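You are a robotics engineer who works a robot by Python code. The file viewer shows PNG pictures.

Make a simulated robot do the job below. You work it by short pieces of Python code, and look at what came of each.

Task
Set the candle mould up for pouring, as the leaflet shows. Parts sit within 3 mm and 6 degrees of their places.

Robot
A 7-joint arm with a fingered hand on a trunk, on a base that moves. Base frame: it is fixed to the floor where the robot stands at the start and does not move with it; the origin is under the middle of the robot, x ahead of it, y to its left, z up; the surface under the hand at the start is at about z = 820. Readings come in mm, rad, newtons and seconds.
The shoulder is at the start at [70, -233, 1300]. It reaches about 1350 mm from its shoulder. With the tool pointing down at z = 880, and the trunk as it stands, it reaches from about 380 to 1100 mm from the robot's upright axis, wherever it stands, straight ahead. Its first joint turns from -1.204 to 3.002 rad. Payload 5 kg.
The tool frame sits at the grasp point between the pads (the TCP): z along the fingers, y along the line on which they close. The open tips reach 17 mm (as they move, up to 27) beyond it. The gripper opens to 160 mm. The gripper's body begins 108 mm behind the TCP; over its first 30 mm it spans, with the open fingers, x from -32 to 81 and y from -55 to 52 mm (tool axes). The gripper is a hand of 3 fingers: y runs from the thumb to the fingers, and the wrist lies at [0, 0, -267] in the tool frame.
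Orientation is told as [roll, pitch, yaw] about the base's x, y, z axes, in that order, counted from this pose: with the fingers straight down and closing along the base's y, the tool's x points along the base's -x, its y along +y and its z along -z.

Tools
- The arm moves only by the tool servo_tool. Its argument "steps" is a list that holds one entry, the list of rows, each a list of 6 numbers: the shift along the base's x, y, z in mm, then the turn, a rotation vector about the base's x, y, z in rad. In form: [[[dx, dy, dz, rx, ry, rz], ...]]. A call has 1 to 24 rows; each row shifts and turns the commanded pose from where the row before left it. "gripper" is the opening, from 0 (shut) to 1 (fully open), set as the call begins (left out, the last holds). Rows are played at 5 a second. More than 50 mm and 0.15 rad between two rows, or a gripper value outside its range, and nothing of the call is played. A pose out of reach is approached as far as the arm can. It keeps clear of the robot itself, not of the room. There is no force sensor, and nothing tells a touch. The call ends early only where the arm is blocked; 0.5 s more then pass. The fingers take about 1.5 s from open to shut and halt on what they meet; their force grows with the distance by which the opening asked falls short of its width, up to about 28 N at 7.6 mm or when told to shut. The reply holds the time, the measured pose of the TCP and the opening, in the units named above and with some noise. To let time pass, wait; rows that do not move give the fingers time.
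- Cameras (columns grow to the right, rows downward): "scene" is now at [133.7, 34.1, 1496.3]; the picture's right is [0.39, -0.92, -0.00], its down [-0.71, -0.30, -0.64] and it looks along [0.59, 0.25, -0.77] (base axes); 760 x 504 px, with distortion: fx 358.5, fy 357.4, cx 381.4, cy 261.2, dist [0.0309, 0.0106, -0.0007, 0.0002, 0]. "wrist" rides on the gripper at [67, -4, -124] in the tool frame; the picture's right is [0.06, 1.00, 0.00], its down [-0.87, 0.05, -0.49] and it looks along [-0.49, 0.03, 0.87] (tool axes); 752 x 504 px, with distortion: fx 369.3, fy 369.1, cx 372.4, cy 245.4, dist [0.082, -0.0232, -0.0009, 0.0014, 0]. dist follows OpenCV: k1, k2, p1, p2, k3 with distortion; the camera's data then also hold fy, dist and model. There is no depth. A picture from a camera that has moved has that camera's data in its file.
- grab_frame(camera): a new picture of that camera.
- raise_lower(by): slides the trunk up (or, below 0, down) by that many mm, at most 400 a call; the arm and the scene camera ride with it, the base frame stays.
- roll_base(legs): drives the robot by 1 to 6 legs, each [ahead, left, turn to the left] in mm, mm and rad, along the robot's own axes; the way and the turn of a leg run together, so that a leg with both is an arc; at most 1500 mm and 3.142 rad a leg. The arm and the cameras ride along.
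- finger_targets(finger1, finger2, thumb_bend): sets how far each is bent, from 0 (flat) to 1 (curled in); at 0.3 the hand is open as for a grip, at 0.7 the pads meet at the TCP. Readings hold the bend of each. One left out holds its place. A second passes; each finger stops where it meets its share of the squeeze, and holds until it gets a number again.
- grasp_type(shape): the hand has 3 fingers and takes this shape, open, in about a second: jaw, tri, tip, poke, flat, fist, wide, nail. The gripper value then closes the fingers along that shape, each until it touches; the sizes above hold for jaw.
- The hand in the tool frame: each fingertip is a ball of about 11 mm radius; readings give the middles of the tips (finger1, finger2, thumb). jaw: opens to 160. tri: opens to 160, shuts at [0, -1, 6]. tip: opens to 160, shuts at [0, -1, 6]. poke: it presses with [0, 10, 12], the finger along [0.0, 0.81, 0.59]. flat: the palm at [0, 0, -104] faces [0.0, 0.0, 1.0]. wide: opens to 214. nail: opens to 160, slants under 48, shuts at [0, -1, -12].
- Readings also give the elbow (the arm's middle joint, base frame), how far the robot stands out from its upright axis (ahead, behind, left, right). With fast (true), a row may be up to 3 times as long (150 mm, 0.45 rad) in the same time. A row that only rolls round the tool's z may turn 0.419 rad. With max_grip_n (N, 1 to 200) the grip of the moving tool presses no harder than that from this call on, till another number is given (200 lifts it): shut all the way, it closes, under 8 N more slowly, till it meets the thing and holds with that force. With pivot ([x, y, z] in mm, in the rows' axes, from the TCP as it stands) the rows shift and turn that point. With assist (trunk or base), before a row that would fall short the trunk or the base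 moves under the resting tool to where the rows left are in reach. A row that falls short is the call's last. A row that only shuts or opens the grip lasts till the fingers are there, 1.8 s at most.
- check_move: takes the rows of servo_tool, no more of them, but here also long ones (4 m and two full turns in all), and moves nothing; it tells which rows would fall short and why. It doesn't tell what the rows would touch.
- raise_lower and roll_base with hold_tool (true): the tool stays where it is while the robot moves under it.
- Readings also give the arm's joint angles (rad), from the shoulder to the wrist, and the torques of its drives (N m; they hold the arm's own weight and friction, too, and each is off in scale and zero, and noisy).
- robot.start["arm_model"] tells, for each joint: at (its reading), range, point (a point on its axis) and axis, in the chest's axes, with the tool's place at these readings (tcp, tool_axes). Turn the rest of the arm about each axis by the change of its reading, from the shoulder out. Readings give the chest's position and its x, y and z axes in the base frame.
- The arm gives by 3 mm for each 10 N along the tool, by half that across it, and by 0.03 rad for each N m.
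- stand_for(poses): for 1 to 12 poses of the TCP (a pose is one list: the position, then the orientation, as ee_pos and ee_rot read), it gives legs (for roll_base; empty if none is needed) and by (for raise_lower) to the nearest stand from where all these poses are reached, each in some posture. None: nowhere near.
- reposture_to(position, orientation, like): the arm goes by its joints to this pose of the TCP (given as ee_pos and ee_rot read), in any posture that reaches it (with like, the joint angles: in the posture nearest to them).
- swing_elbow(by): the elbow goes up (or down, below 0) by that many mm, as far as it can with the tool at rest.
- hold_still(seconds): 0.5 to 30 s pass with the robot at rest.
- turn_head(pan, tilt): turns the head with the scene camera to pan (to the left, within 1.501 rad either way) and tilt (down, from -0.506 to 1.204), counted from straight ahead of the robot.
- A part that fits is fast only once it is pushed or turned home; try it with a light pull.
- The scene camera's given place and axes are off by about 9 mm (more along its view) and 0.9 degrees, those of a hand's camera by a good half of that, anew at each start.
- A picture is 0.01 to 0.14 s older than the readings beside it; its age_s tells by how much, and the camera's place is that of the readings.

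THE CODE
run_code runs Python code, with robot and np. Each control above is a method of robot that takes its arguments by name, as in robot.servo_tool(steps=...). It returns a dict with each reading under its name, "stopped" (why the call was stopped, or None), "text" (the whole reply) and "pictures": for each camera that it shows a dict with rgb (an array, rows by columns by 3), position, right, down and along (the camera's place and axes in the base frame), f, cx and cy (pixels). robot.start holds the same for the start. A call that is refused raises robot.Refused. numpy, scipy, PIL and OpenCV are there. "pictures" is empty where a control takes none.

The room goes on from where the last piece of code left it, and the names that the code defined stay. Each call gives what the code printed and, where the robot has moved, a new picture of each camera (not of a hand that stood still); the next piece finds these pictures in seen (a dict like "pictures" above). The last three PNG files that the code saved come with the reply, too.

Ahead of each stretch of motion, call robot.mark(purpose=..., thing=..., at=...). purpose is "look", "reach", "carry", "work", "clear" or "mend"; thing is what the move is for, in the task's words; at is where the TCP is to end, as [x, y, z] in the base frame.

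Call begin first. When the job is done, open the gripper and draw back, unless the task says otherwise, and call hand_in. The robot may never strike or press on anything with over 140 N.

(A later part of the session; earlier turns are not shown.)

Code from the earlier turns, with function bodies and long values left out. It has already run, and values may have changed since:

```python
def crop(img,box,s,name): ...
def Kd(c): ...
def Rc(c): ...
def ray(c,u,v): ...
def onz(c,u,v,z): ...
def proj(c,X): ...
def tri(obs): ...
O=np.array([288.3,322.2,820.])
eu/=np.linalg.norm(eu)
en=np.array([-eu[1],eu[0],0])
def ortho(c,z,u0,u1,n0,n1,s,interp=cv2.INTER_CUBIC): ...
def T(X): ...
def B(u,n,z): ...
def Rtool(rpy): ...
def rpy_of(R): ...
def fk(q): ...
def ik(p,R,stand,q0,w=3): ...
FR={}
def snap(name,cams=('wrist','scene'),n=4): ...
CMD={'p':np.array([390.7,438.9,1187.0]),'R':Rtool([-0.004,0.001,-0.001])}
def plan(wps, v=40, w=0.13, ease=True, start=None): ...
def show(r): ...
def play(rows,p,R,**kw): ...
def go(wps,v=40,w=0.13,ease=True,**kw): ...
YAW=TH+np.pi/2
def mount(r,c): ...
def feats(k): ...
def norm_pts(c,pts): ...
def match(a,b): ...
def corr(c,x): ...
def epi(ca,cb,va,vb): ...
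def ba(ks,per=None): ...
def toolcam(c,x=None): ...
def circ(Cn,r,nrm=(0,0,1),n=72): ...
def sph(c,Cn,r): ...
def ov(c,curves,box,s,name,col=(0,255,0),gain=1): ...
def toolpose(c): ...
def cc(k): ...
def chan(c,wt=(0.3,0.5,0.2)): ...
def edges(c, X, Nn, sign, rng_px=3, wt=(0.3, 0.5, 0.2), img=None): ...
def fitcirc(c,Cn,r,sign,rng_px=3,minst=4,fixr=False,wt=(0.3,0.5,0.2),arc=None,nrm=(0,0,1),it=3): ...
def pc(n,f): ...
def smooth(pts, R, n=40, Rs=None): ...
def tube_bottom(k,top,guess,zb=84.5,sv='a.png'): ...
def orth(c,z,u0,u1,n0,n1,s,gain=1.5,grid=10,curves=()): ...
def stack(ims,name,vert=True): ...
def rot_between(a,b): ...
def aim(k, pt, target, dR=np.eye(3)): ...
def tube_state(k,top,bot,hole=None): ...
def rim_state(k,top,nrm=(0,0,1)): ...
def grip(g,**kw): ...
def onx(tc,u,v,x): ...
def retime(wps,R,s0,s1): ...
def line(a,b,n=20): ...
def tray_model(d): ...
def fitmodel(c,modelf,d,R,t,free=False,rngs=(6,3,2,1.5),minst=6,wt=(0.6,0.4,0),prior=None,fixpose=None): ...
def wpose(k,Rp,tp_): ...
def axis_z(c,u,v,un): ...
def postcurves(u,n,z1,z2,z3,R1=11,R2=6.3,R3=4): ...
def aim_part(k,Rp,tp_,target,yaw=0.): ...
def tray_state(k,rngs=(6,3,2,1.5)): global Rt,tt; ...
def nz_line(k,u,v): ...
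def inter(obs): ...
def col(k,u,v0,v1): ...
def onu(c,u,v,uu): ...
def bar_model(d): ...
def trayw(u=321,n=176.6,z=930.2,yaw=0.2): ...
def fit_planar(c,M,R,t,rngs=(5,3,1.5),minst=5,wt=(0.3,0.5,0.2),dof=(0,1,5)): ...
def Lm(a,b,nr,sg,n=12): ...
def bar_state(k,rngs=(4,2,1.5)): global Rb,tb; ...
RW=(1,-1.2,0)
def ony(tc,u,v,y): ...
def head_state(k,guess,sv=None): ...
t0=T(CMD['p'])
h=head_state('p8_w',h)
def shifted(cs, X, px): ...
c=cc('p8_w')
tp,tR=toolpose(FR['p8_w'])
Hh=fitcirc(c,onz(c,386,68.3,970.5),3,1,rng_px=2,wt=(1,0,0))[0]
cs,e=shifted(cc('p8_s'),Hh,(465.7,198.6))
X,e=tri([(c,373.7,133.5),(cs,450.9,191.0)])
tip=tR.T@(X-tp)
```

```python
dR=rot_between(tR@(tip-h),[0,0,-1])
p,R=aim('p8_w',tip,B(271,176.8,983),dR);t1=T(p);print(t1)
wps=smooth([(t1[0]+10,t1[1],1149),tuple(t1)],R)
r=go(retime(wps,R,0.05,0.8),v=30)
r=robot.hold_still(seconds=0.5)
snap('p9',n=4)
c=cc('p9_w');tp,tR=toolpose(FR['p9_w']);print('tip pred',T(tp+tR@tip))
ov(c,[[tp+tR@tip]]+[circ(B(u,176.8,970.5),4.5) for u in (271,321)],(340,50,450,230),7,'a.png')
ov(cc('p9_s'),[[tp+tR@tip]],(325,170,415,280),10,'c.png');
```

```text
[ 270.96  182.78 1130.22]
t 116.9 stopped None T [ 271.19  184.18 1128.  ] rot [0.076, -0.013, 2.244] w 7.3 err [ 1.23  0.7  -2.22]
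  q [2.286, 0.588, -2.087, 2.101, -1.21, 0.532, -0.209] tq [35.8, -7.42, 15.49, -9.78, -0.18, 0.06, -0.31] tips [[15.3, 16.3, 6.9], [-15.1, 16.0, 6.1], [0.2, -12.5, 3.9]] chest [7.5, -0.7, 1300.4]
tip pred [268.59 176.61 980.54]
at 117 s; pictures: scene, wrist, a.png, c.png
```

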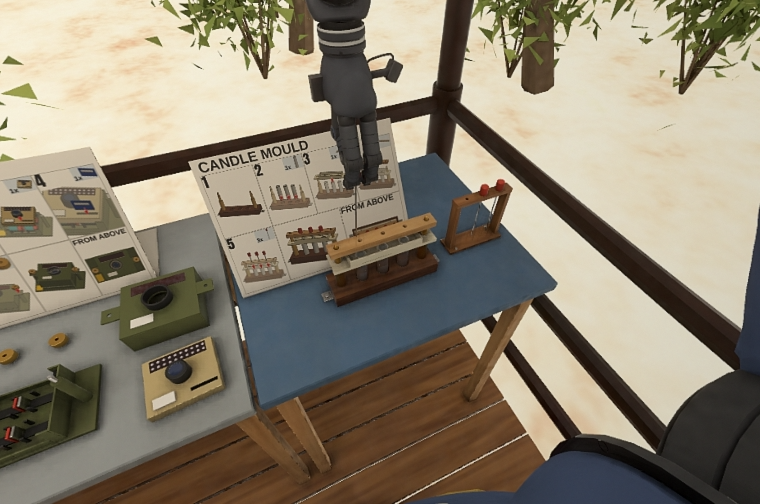

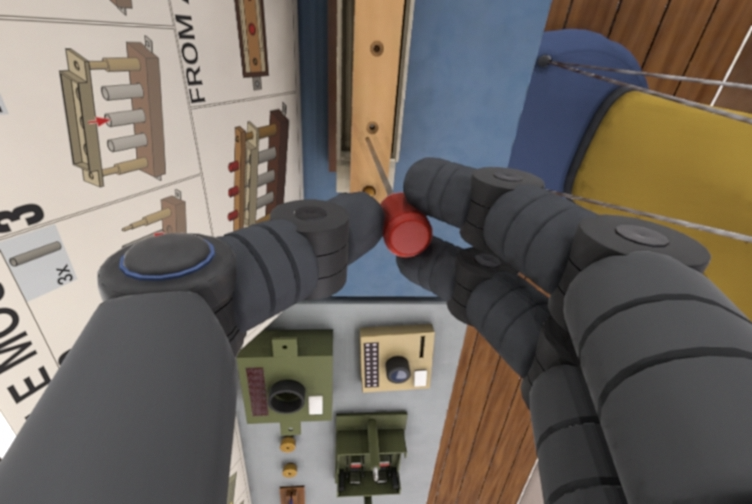

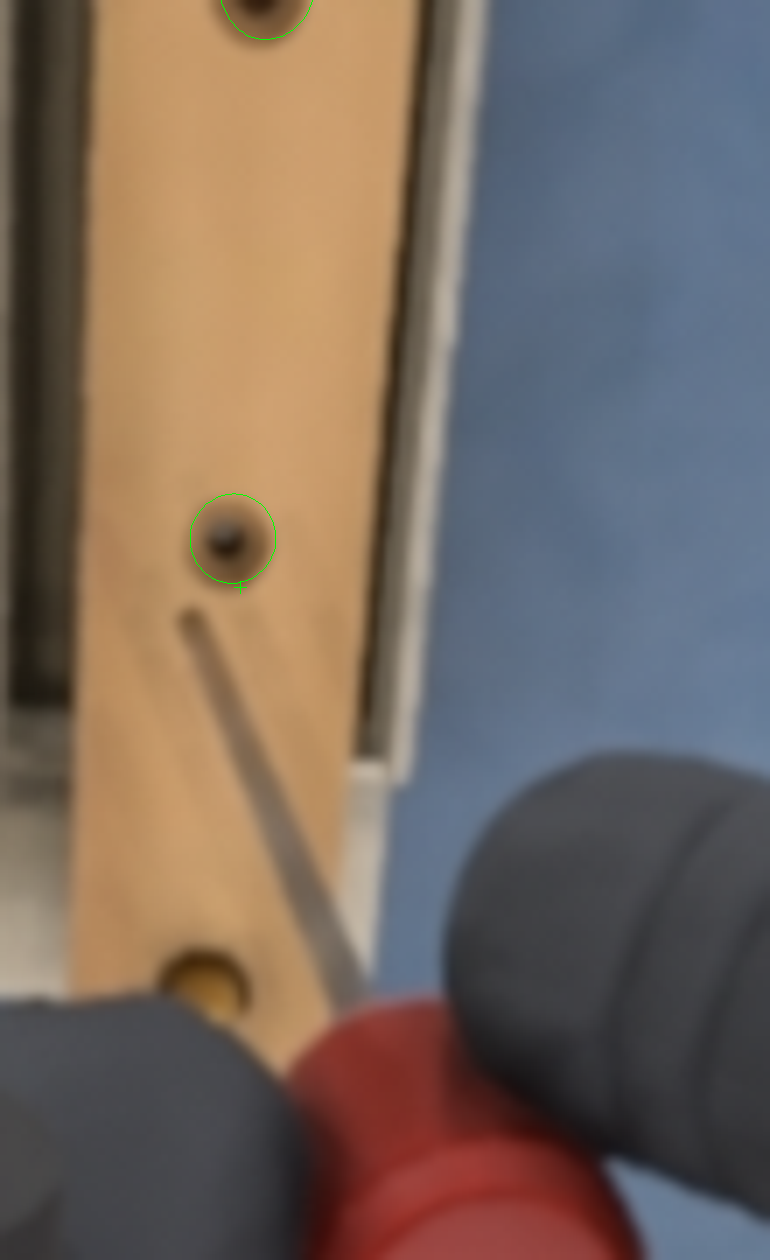

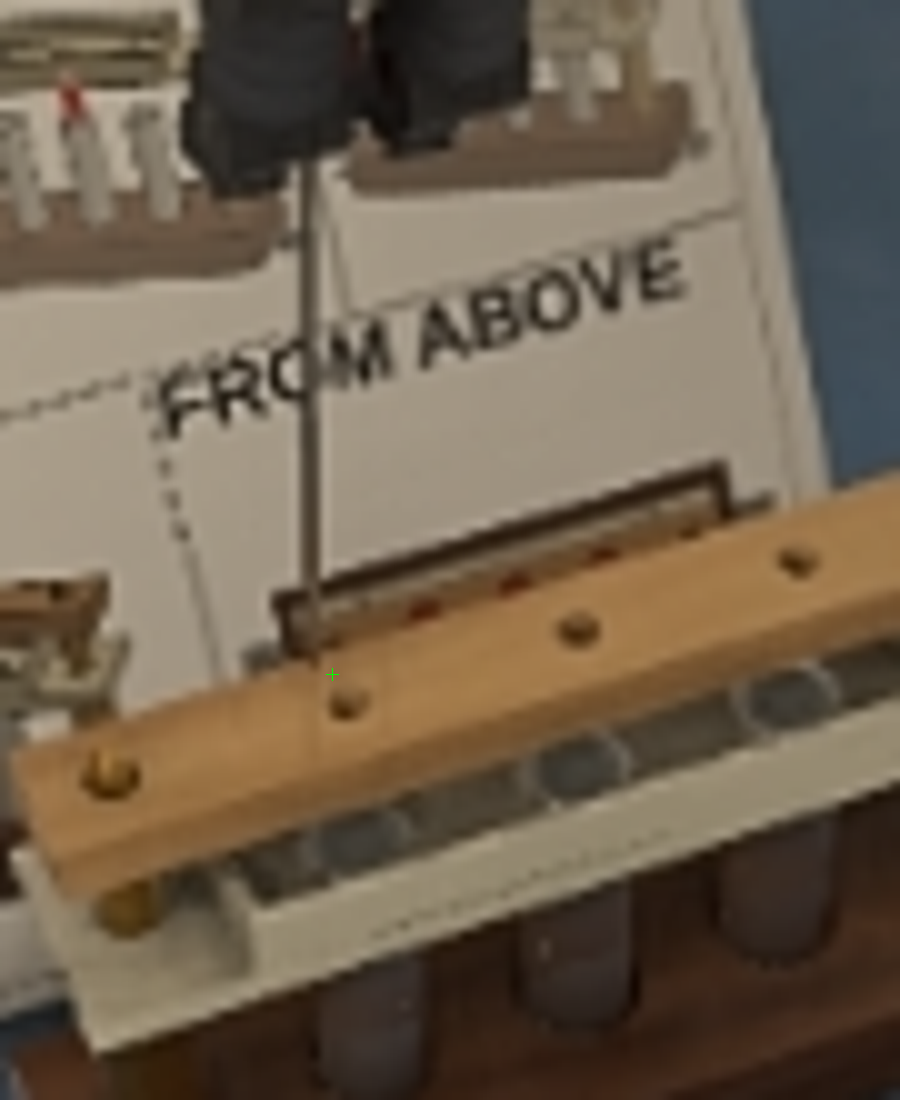

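```python
PL=151.7
def tip_from(k,px,h):
    tc=toolcam(FR[k]);o,d=ray(tc,*px);v=o-h;b=v@d
    return o+d*(-b+np.sqrt(b*b-(v@v-PL*PL)))
def hole_in(k,u):
    f=fitcirc(cc(k),B(u,176.8,970.5),4.5,1,rng_px=3,wt=(0.6,0.4,0),fixr=True,minst=3);pc('hole',f);return f[0]
h=head_state('p9_w',h);tip=tip_from('p9_w',(366.8,138.1),h);print(tip,T(tp+tR@tip),'axis',T(O+tR@(tip-h))[:2])
H=hole_in('p9_w',271)
dR=rot_between(tR@(tip-h),[0,0,-1])
p,R=aim('p9_w',tip,H+[0,0,5],dR)
r=go([(p,R)],v=4,w=0.03)
snap('p10',n=3)
def pin_view(k,u):
    c=cc(k);tp,tR=toolpose(FR[k]);print('tip pred',T(tp+tR@tip))
    ov(c,[[tp+tR@tip]],(345,105,415,200),12,'a.png')
    cs=cc(k[:-1]+'s');q=proj(cs,B(u,177,970.5))[0].astype(int)
    ov(cs,[[tp+tR@tip]],(q[0]-25,q[1]-55,q[0]+25,q[1]+25),12,'c.png')
pin_view('p10_w',271)
```

```text
tool [ 270.22  183.89 1128.67] [  80.2   -13.97 2244.03] head(fixed z) [-0.58  8.52 -3.  ] free [-4.13  9.29  2.72] (np.float64(8.589546332960737), 40, 0.0959932213818444) world [ 269.64  175.64 1132.35]
[ -3.01  -9.42 147.62] [265.14 181.48 980.83] axis [-4.51  5.84]
hole [270.33 177.47 970.5 ] r 4.50 n 65 res 0.07
t 118.5 stopped None T [ 271.74  186.3  1125.1 ] rot [0.116, 0.022, 2.242] w 8.1 err [1.42 1.17 0.32]
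  q [2.278, 0.557, -2.1, 2.073, -1.234, 0.562, -0.227] tq [37.88, -7.82, 15.75, -9.83, -0.41, -0.06, 0.14] tips [[14.8, 14.6, 6.3], [-15.1, 16.0, 6.1], [0.2, -12.5, 3.9]] chest [7.4, -0.2, 1300.3]
tip pred [271.45 175.88 977.32]
at 118 s; pictures: scene, wrist, a.png, c.png
```

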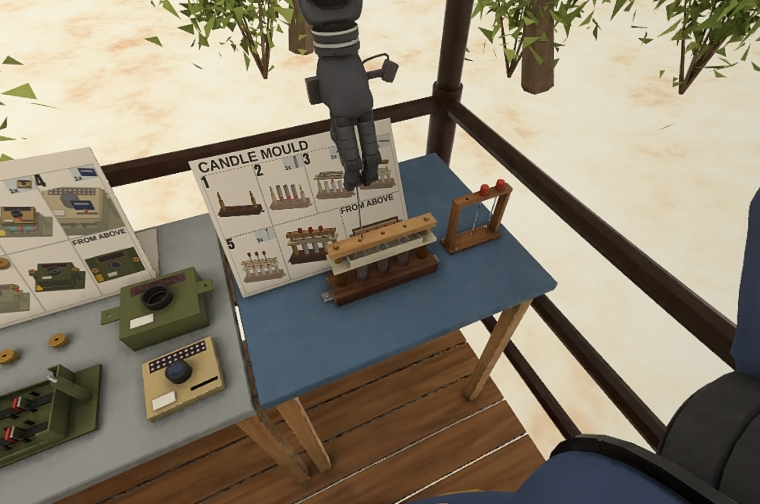

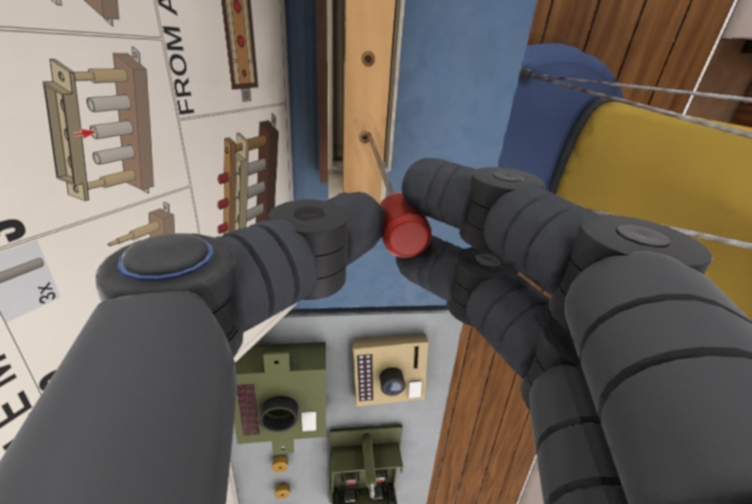

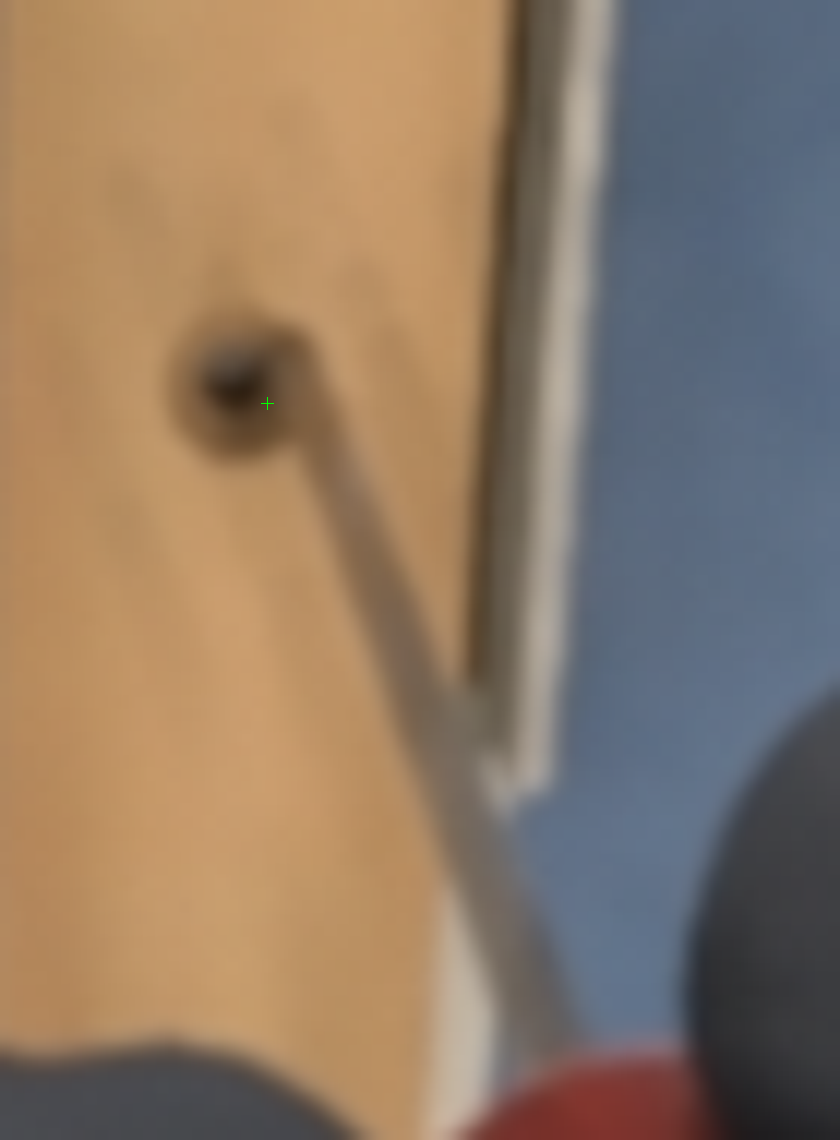

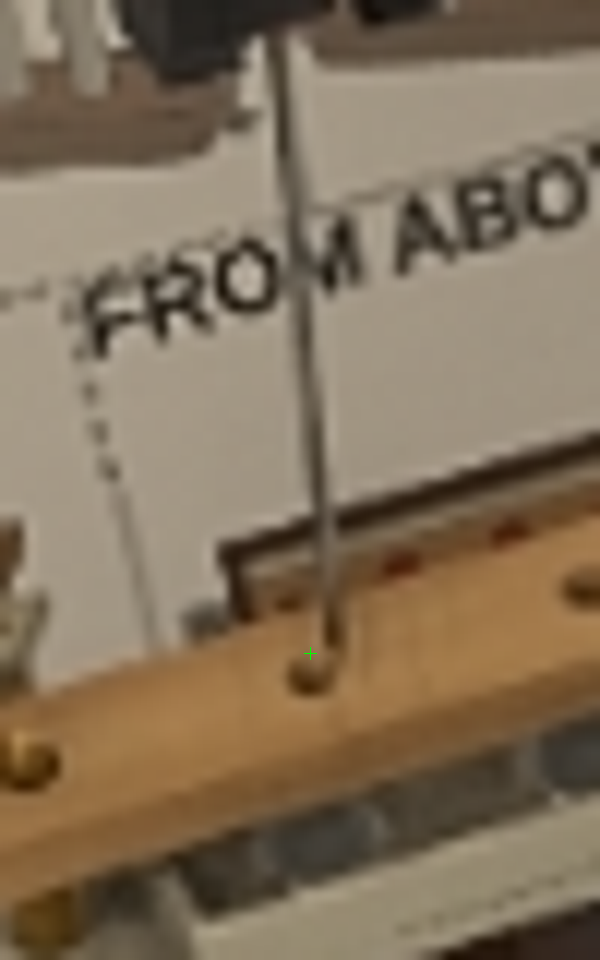

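```python
def pin_meas(k,px,u):
    global h,tip,H,tp,tR
    tp,tR=toolpose(FR[k]);h=head_state(k,h);tip=tip_from(k,px,h)
    H=hole_in(k,u);print('tip',tip,T(tp+tR@tip),'off',T(tp+tR@tip)-T(H),'axis',T(O+tR@(tip-h))[:2])
pin_meas('p10_w',(368.7,133.5),271)
H2=hole_in('p10_w',321);H=H2-50*eu-0.2*en;print(T(H))
p,R=aim('p10_w',tip,H+[0,0,4])
r=go([(p,R)],v=3)
snap('p11',n=3);pin_view('p11_w',271)
```

```text
tool [ 271.63  183.84 1125.06] [ 117.65   19.42 2244.35] head(fixed z) [-0.84  8.3  -3.  ] free [-2.89  8.71  0.31] (np.float64(8.757664638752962), 40, 0.05304742575782484) world [ 270.67  175.96 1128.99]
hole [269.97 175.13 970.5 ] r 4.50 n 60 res 0.42
tip [  0.24  -8.26 147.79] [274.69 174.68 977.35] off [ 4.72 -0.45  6.85] axis [ 4.02 -1.28]
hole [320.95 177.19 970.5 ] r 4.50 n 73 res 0.06
[270.95 176.99 970.5 ]
t 119.7 stopped None T [ 267.98  186.25 1120.9 ] rot [0.116, 0.022, 2.242] w 8.1 err [-0.43 -0.29 -1.03]
  q [2.276, 0.546, -2.107, 2.07, -1.222, 0.559, -0.22] tq [37.74, -6.79, 15.58, -8.6, -0.22, -0.09, 0.04] tips [[14.8, 14.6, 6.3], [-15.1, 16.0, 6.1], [0.2, -12.5, 3.9]] chest [5.9, -1.4, 1299.3]
tip pred [272.27 177.43 975.21]
at 120 s; pictures: scene, wrist, a.png, c.png
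```

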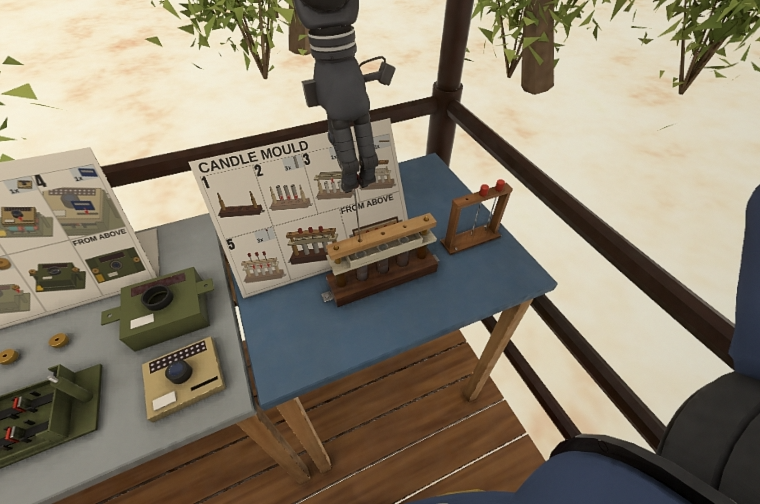

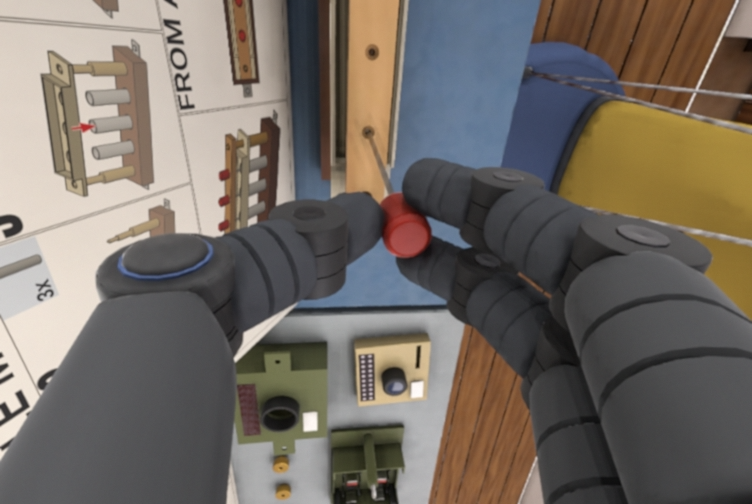

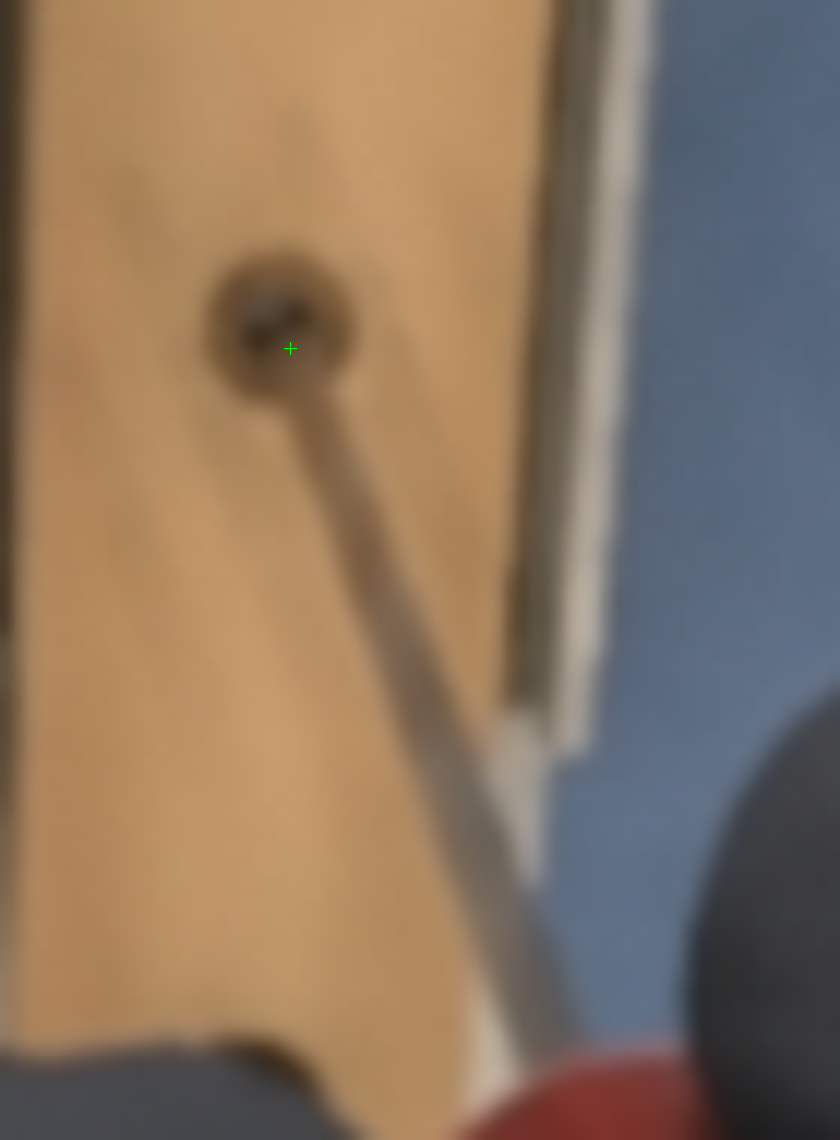

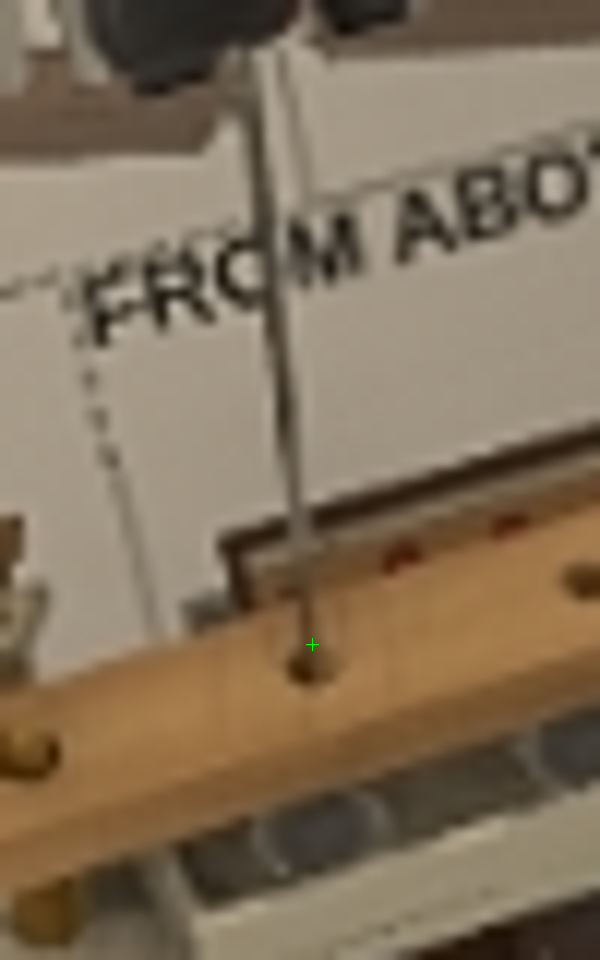

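```python
tp,tR=toolpose(FR['p11_w']);tw_=tp+tR@tip
dR=rot_between(tR@(tip-h),[0,0,-1])
p,R=aim('p11_w',tip,tw_+[0,0,-26],dR)
r=go([(CMD['p']+[0,0,-12],CMD['R']),(p,R)],v=4,w=0.02)
snap('p12',n=3);h=head_state('p12_w',h);hole_in('p12_w',321);pin_view('p12_w',271)
```

```text
t 121.9 stopped None T [ 271.82  186.88 1097.7 ] rot [0.111, -0.008, 2.242] w 8.1 err [0.93 1.01 1.67]
  q [2.241, 0.576, -2.11, 2.087, -1.194, 0.511, -0.216] tq [37.9, -7.26, 15.58, -9.1, -0.36, -0.09, -0.07] tips [[14.8, 14.6, 6.3], [-15.1, 16.0, 6.1], [0.2, -12.5, 3.9]] chest [6.2, -1.4, 1299.3]
tool [ 271.25  184.6  1098.12] [ 112.23   -7.24 2244.65] head(fixed z) [-0.81  8.3  -3.  ] free [-2.61  8.7  -0.1 ] (np.float64(8.786811904324983), 39, 0.04293193001282347) world [ 270.43  176.69 1102.03]
hole [320.75 176.4  970.5 ] r 4.50 n 73 res 0.00
tip pred [270.38 176.27 950.33]
at 122 s; pictures: scene, wrist, a.png, c.png
```

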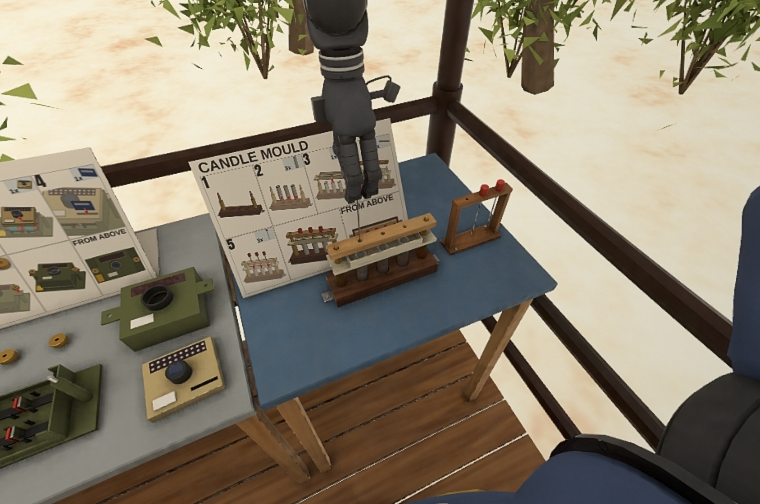

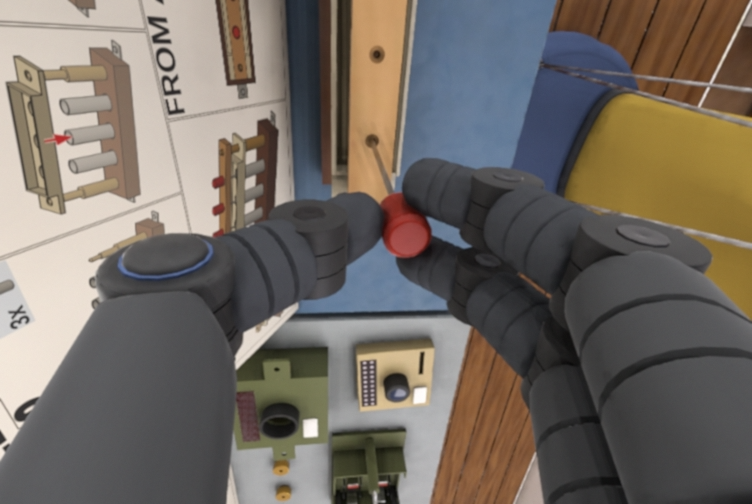

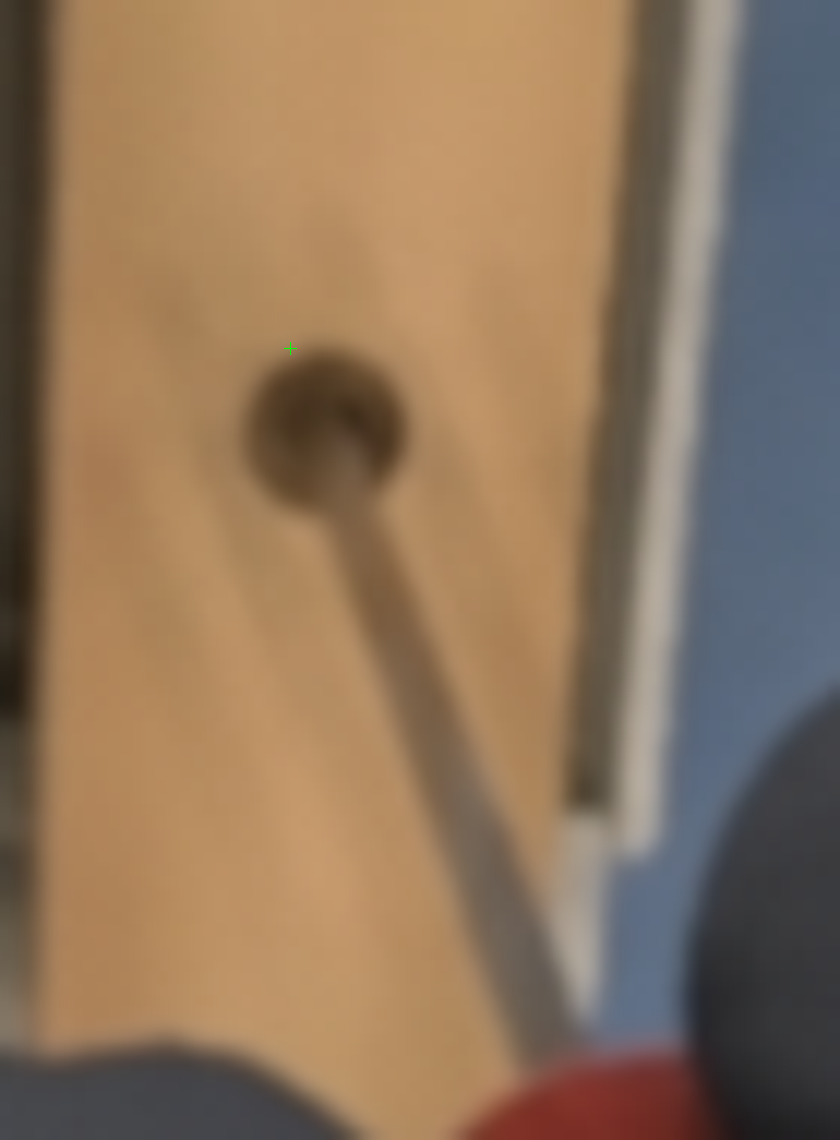

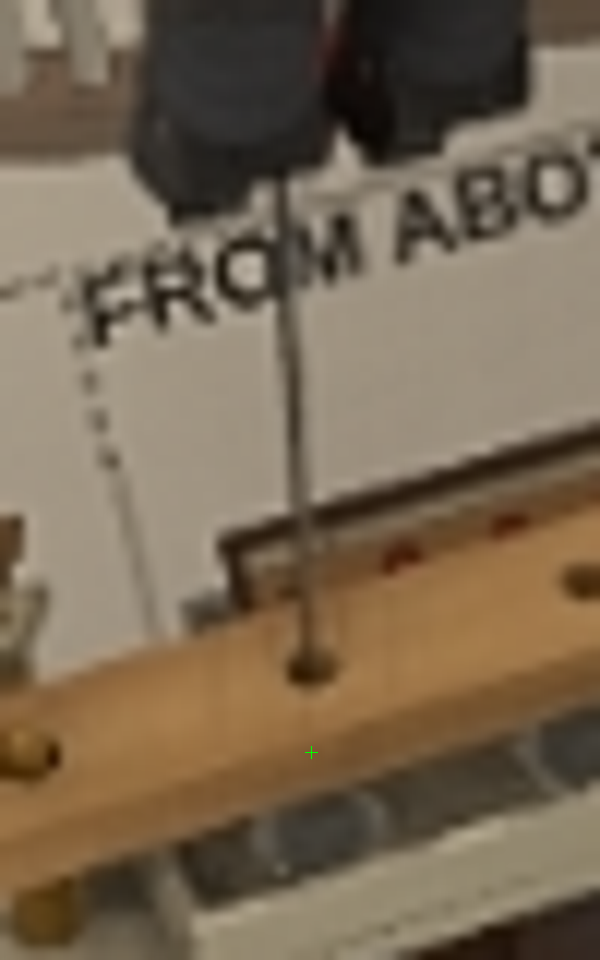

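```python
r=go([(CMD['p']+[0,0,-88]+0.2*eu-0.2*en,CMD['R'])],v=11)
snap('p13',n=3);h=head_state('p13_w',h,'a.png');hole_in('p13_w',321)
crop(FR['p13_s']['rgb'],(325,190,415,300),10,'c.png')
```

```text
t 124.3 stopped None T [ 271.96  185.61 1007.7 ] rot [0.111, -0.008, 2.242] w 8.1 err [ 0.06  0.39 -0.33]
  q [2.128, 0.564, -2.162, 2.1, -1.124, 0.372, -0.195] tq [38.9, -6.12, 15.54, -5.68, -0.3, 0.03, 0.07] tips [[14.8, 14.6, 6.3], [-15.1, 16.0, 6.1], [0.2, -12.5, 3.9]] chest [6.9, -0.8, 1299.0]
tool [ 271.11  184.76 1007.66] [ 113.27   -9.14 2242.81] head(fixed z) [-0.76  8.35 -3.  ] free [-3.61  8.94  1.64] (np.float64(8.664344446955269), 40, 0.04653179247344319) world [ 270.34  176.8  1011.6 ]
hole [320.09 176.84 970.5 ] r 4.50 n 73 res 0.08
at 124 s; pictures: scene, wrist, a.png, c.png
```

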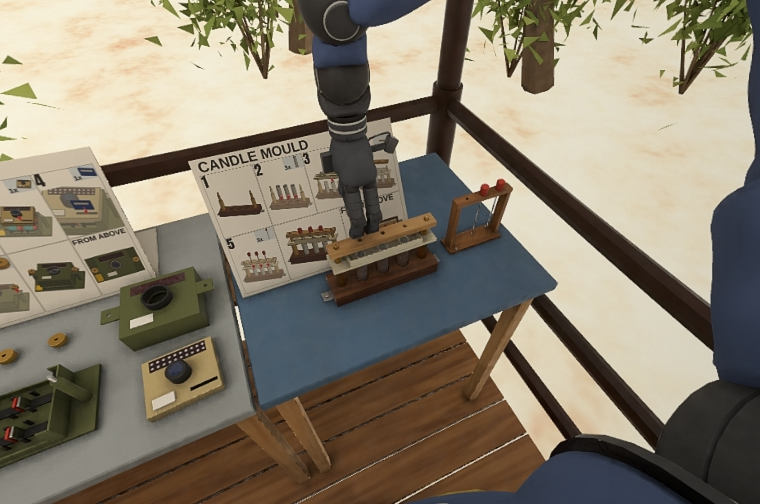

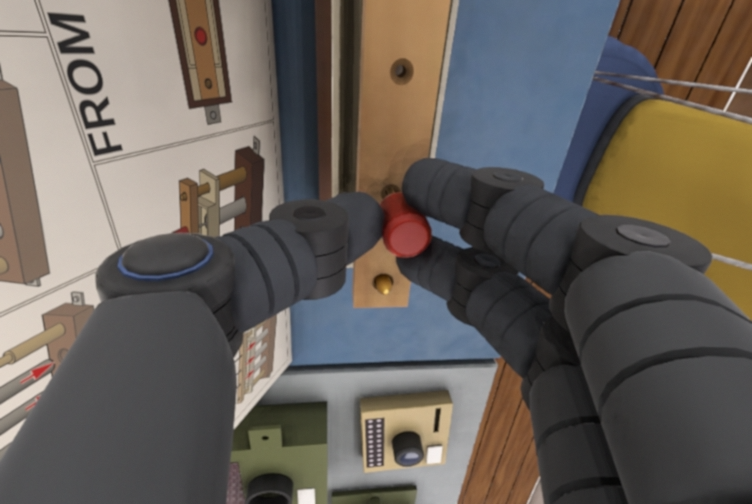

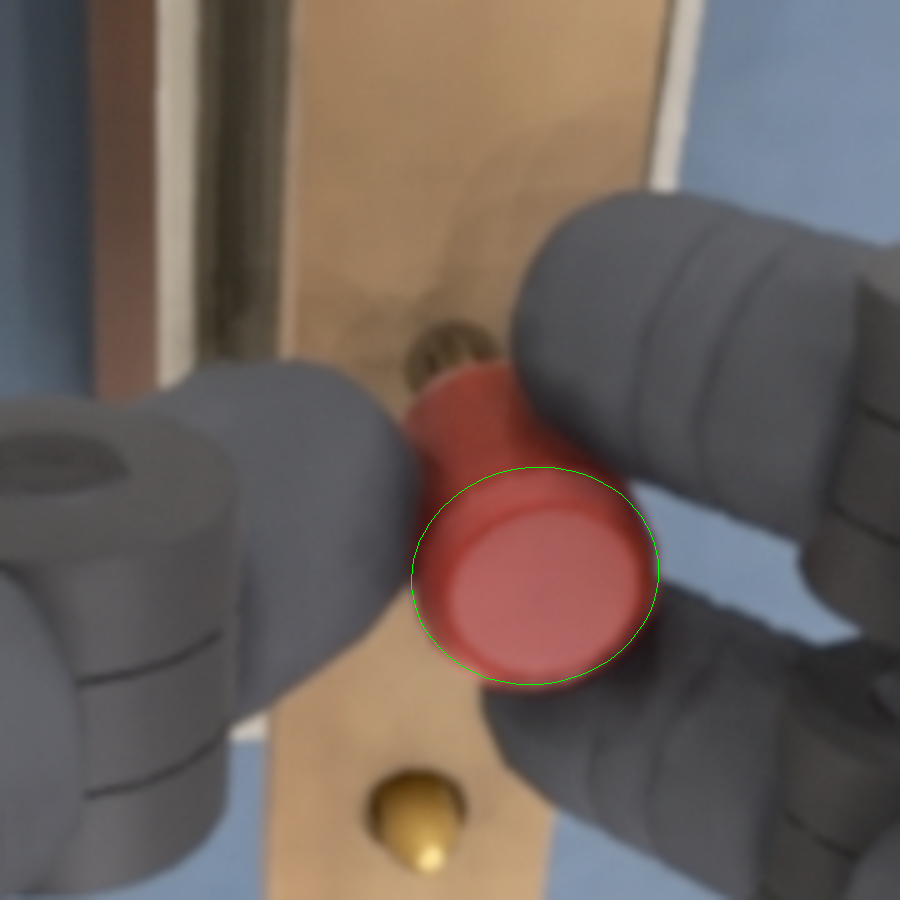

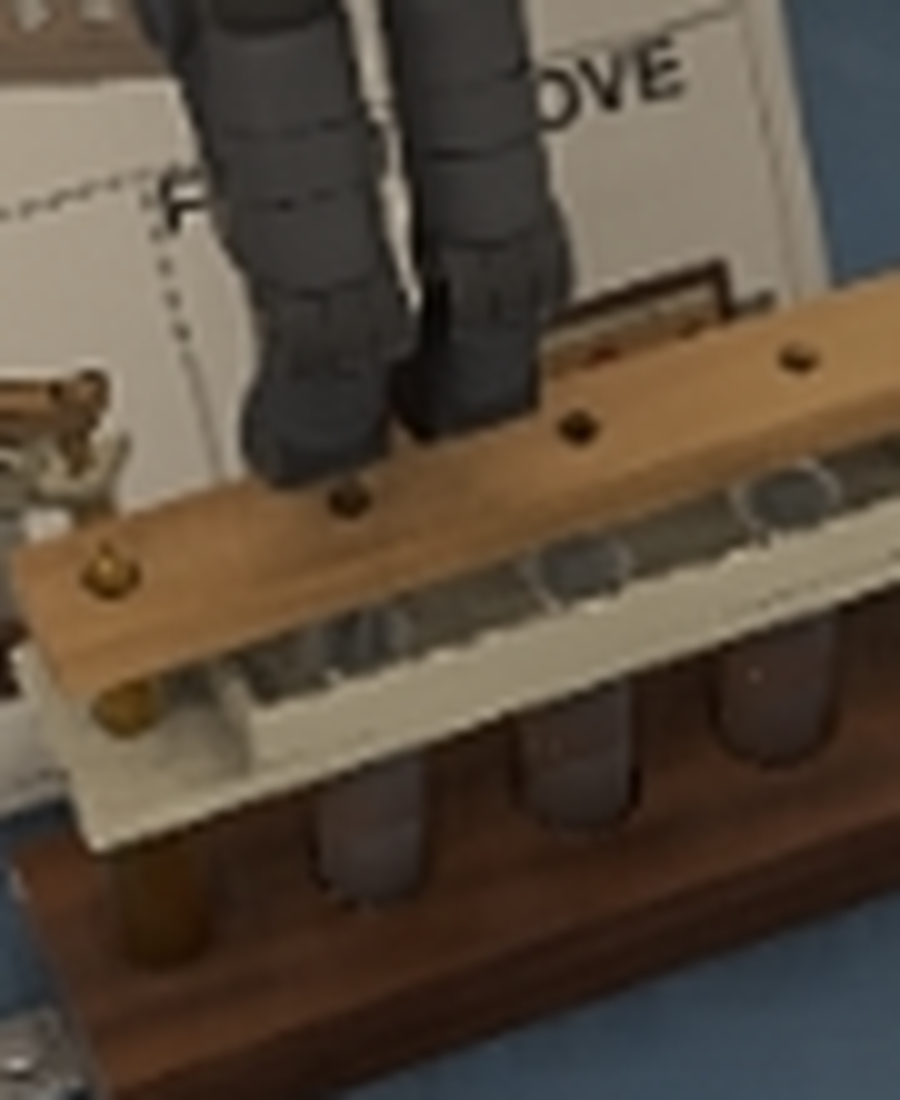

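```python
r=go([(CMD['p']+[0,0,-19.5],CMD['R'])],v=5)
snap('p14',cams=('wrist',),n=2);h=head_state('p14_w',h)
robot.mark(purpose="clear",thing="wick pin",at=(CMD['p']+[0,0,50]).tolist())
grip(0.21)
snap('p15',n=3)
c=cc('p15_w');hole_in('p15_w',321)
f=fitcirc(c,B(270.3,176.8,991),9,-1,rng_px=6,wt=RW,arc=lambda d:d@eu<1);pc('head',f)
ov(c,[circ(B(270.2,176.8,991),9),circ(B(270.2,176.8,970.5),9)],(310,130,490,310),5,'a.png');
```

```text
t 125.5 stopped None T [270.95 186.43 989.5 ] rot [0.111, -0.01, 2.242] w 7.7 err [0.06 1.69 0.97]
  q [2.1, 0.562, -2.169, 2.096, -1.115, 0.344, -0.199] tq [38.63, -5.73, 15.46, -5.81, -0.59, -0.53, -0.19] tips [[14.8, 14.6, 6.3], [-15.1, 16.0, 6.1], [0.2, -12.5, 3.9]] chest [6.6, -0.6, 1299.0]
tool [273.33 186.01 989.9 ] [ 113.65   -8.04 2244.64] head(fixed z) [-0.76  8.37 -3.  ] free [-2.19  8.67 -0.72] (np.float64(8.831749004596041), 39, 0.09731546602951724) world [272.56 178.04 993.83]
t 126.9 stopped None T [272.71 186.55 988.1 ] rot [0.111, -0.008, 2.242] w 32.0 err [ 1.26  0.39 -0.43]
  q [2.098, 0.562, -2.169, 2.098, -1.115, 0.342, -0.197] tq [41.19, -5.78, 17.49, -4.36, -0.31, -0.03, 0.11] tips [[14.7, 26.5, 6.0], [-14.5, 27.2, 6.8], [-0.2, -28.0, 4.2]] chest [6.8, -0.8, 1299.0]
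hole [322.26 177.3  970.5 ] r 4.50 n 71 res 0.11
head [272.67 177.39 991.  ] r 8.94 n 39 res 0.05
at 127 s; pictures: scene, wrist, a.png
```

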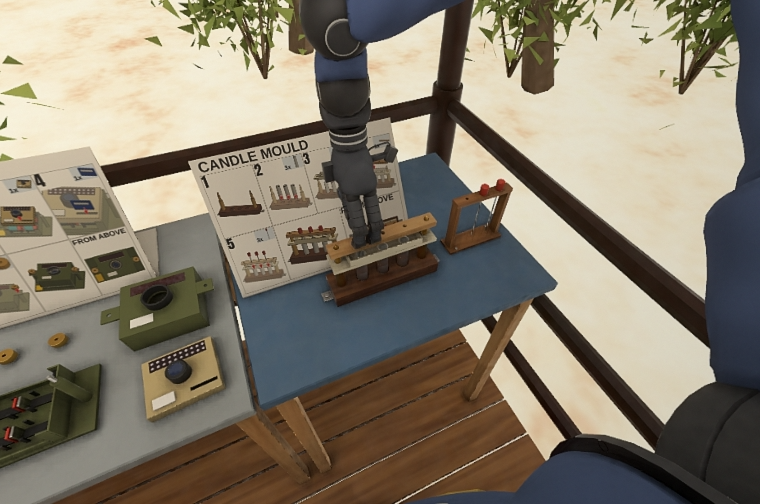

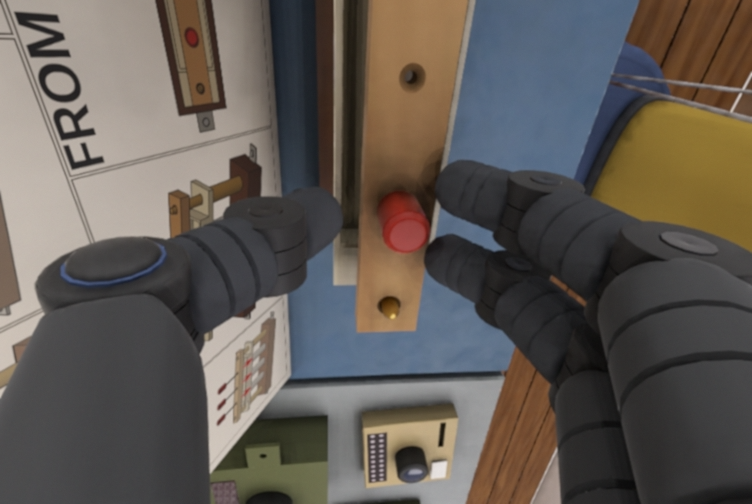

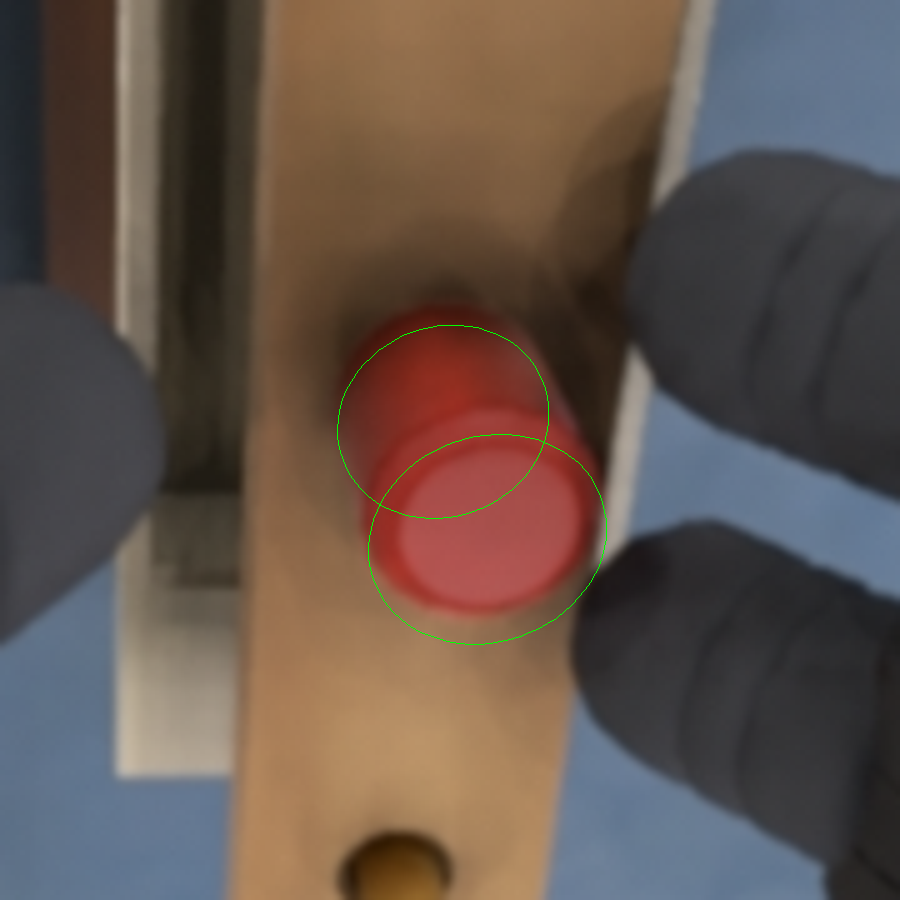

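```python
RP=Rtool([0.105,0,YAW])
HT=np.array([-0.3,7.0,-1.0])
pg=B(575,197.3,991)-RP@HT;tg=T(pg);print(tg)
robot.mark(purpose="reach",thing="wick pin",at=pg.tolist())
r=go(smooth([(272,186,1035),(330,190,1042),(tg[0],tg[1],1045),(tg[0],tg[1],1019)],RP),v=36)
snap('q1',cams=('wrist',),n=3)
c=cc('q1_w');tp,tR=toolpose(FR['q1_w']);print('tool',T(tp),rpy_of(tR)*1000)
f=fitcirc(c,B(575,197.3,991),9,-1,rng_px=7,wt=RW,arc=lambda d:d@eu<2,fixr=True);pc('head',f);print(tR.T@(f[0]-tp))
pc('hole1',fitcirc(c,B(533,197,970.5),3,1,rng_px=4,wt=(1,0,0)))
```

```text
[575.3  204.16 989.27]
t 129.7 stopped None T [ 572.42  204.24 1019.5 ] rot [0.105, -0.005, 2.243] w 32.8 err [-1.74  2.3   0.5 ]
  q [2.285, 0.922, -2.423, 1.911, -1.279, 0.374, -0.81] tq [34.85, -19.72, 18.31, -7.05, -0.4, 0.03, 0.1] tips [[14.7, 26.5, 6.0], [-14.5, 27.2, 6.8], [-0.2, -29.0, 5.8]] chest [7.3, -2.4, 1301.6]
tool [ 573.87  203.51 1019.04] [ 107.69   -4.37 2244.28]
head [576.03 198.79 991.  ] r 9.00 n 43 res 0.09
[ 2.31  1.67 28.38]
hole1 [533.08 198.45 970.5 ] r 3.56 n 73 res 0.10
at 130 s; pictures: scene, wrist
```

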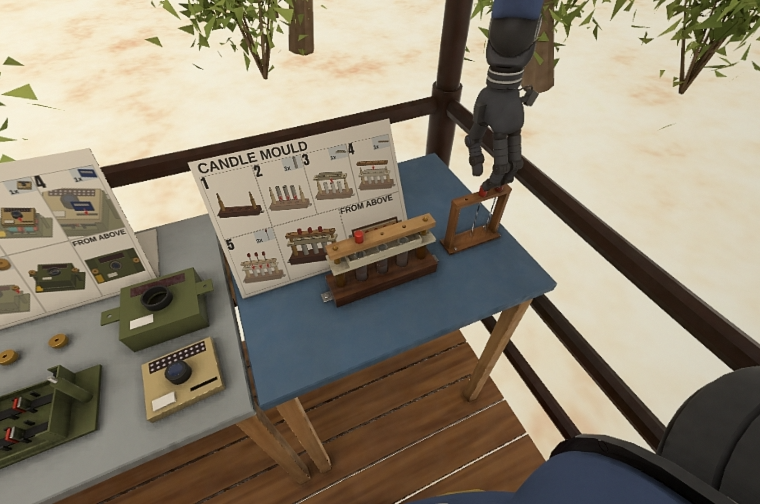

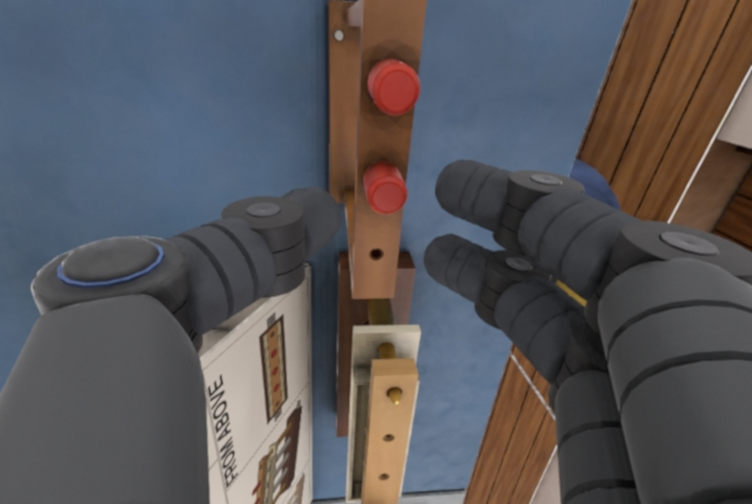

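```python
p,R=aim('q1_w',HT,f[0]-0.7*eu)
r=go([(p+[0,0,14],R),(p,R)],v=10)
snap('q2',cams=('wrist',),n=2);h=head_state('q2_w',HT.copy(),'a.png')
```

```text
t 131.2 stopped None T [574.9  204.94 989.1 ] rot [0.105, -0.005, 2.243] w 32.8 err [-2.42  0.85 -0.11]
  q [2.211, 0.942, -2.377, 1.902, -1.285, 0.326, -0.815] tq [34.49, -19.28, 17.17, -5.46, -0.47, 0.01, -0.11] tips [[14.7, 26.5, 6.0], [-14.5, 27.2, 6.8], [-0.2, -29.0, 5.8]] chest [9.2, -2.5, 1299.0]
tool [576.01 204.32 990.11] [ 107.9    -5.36 2245.02] head(fixed z) [-0.32  6.   -1.  ] free [-3.08  6.54  3.6 ] (np.float64(8.67236822573738), 40, 0.037000273290806796) world [575.67 198.46 991.76]
at 131 s; pictures: scene, wrist, a.png
```

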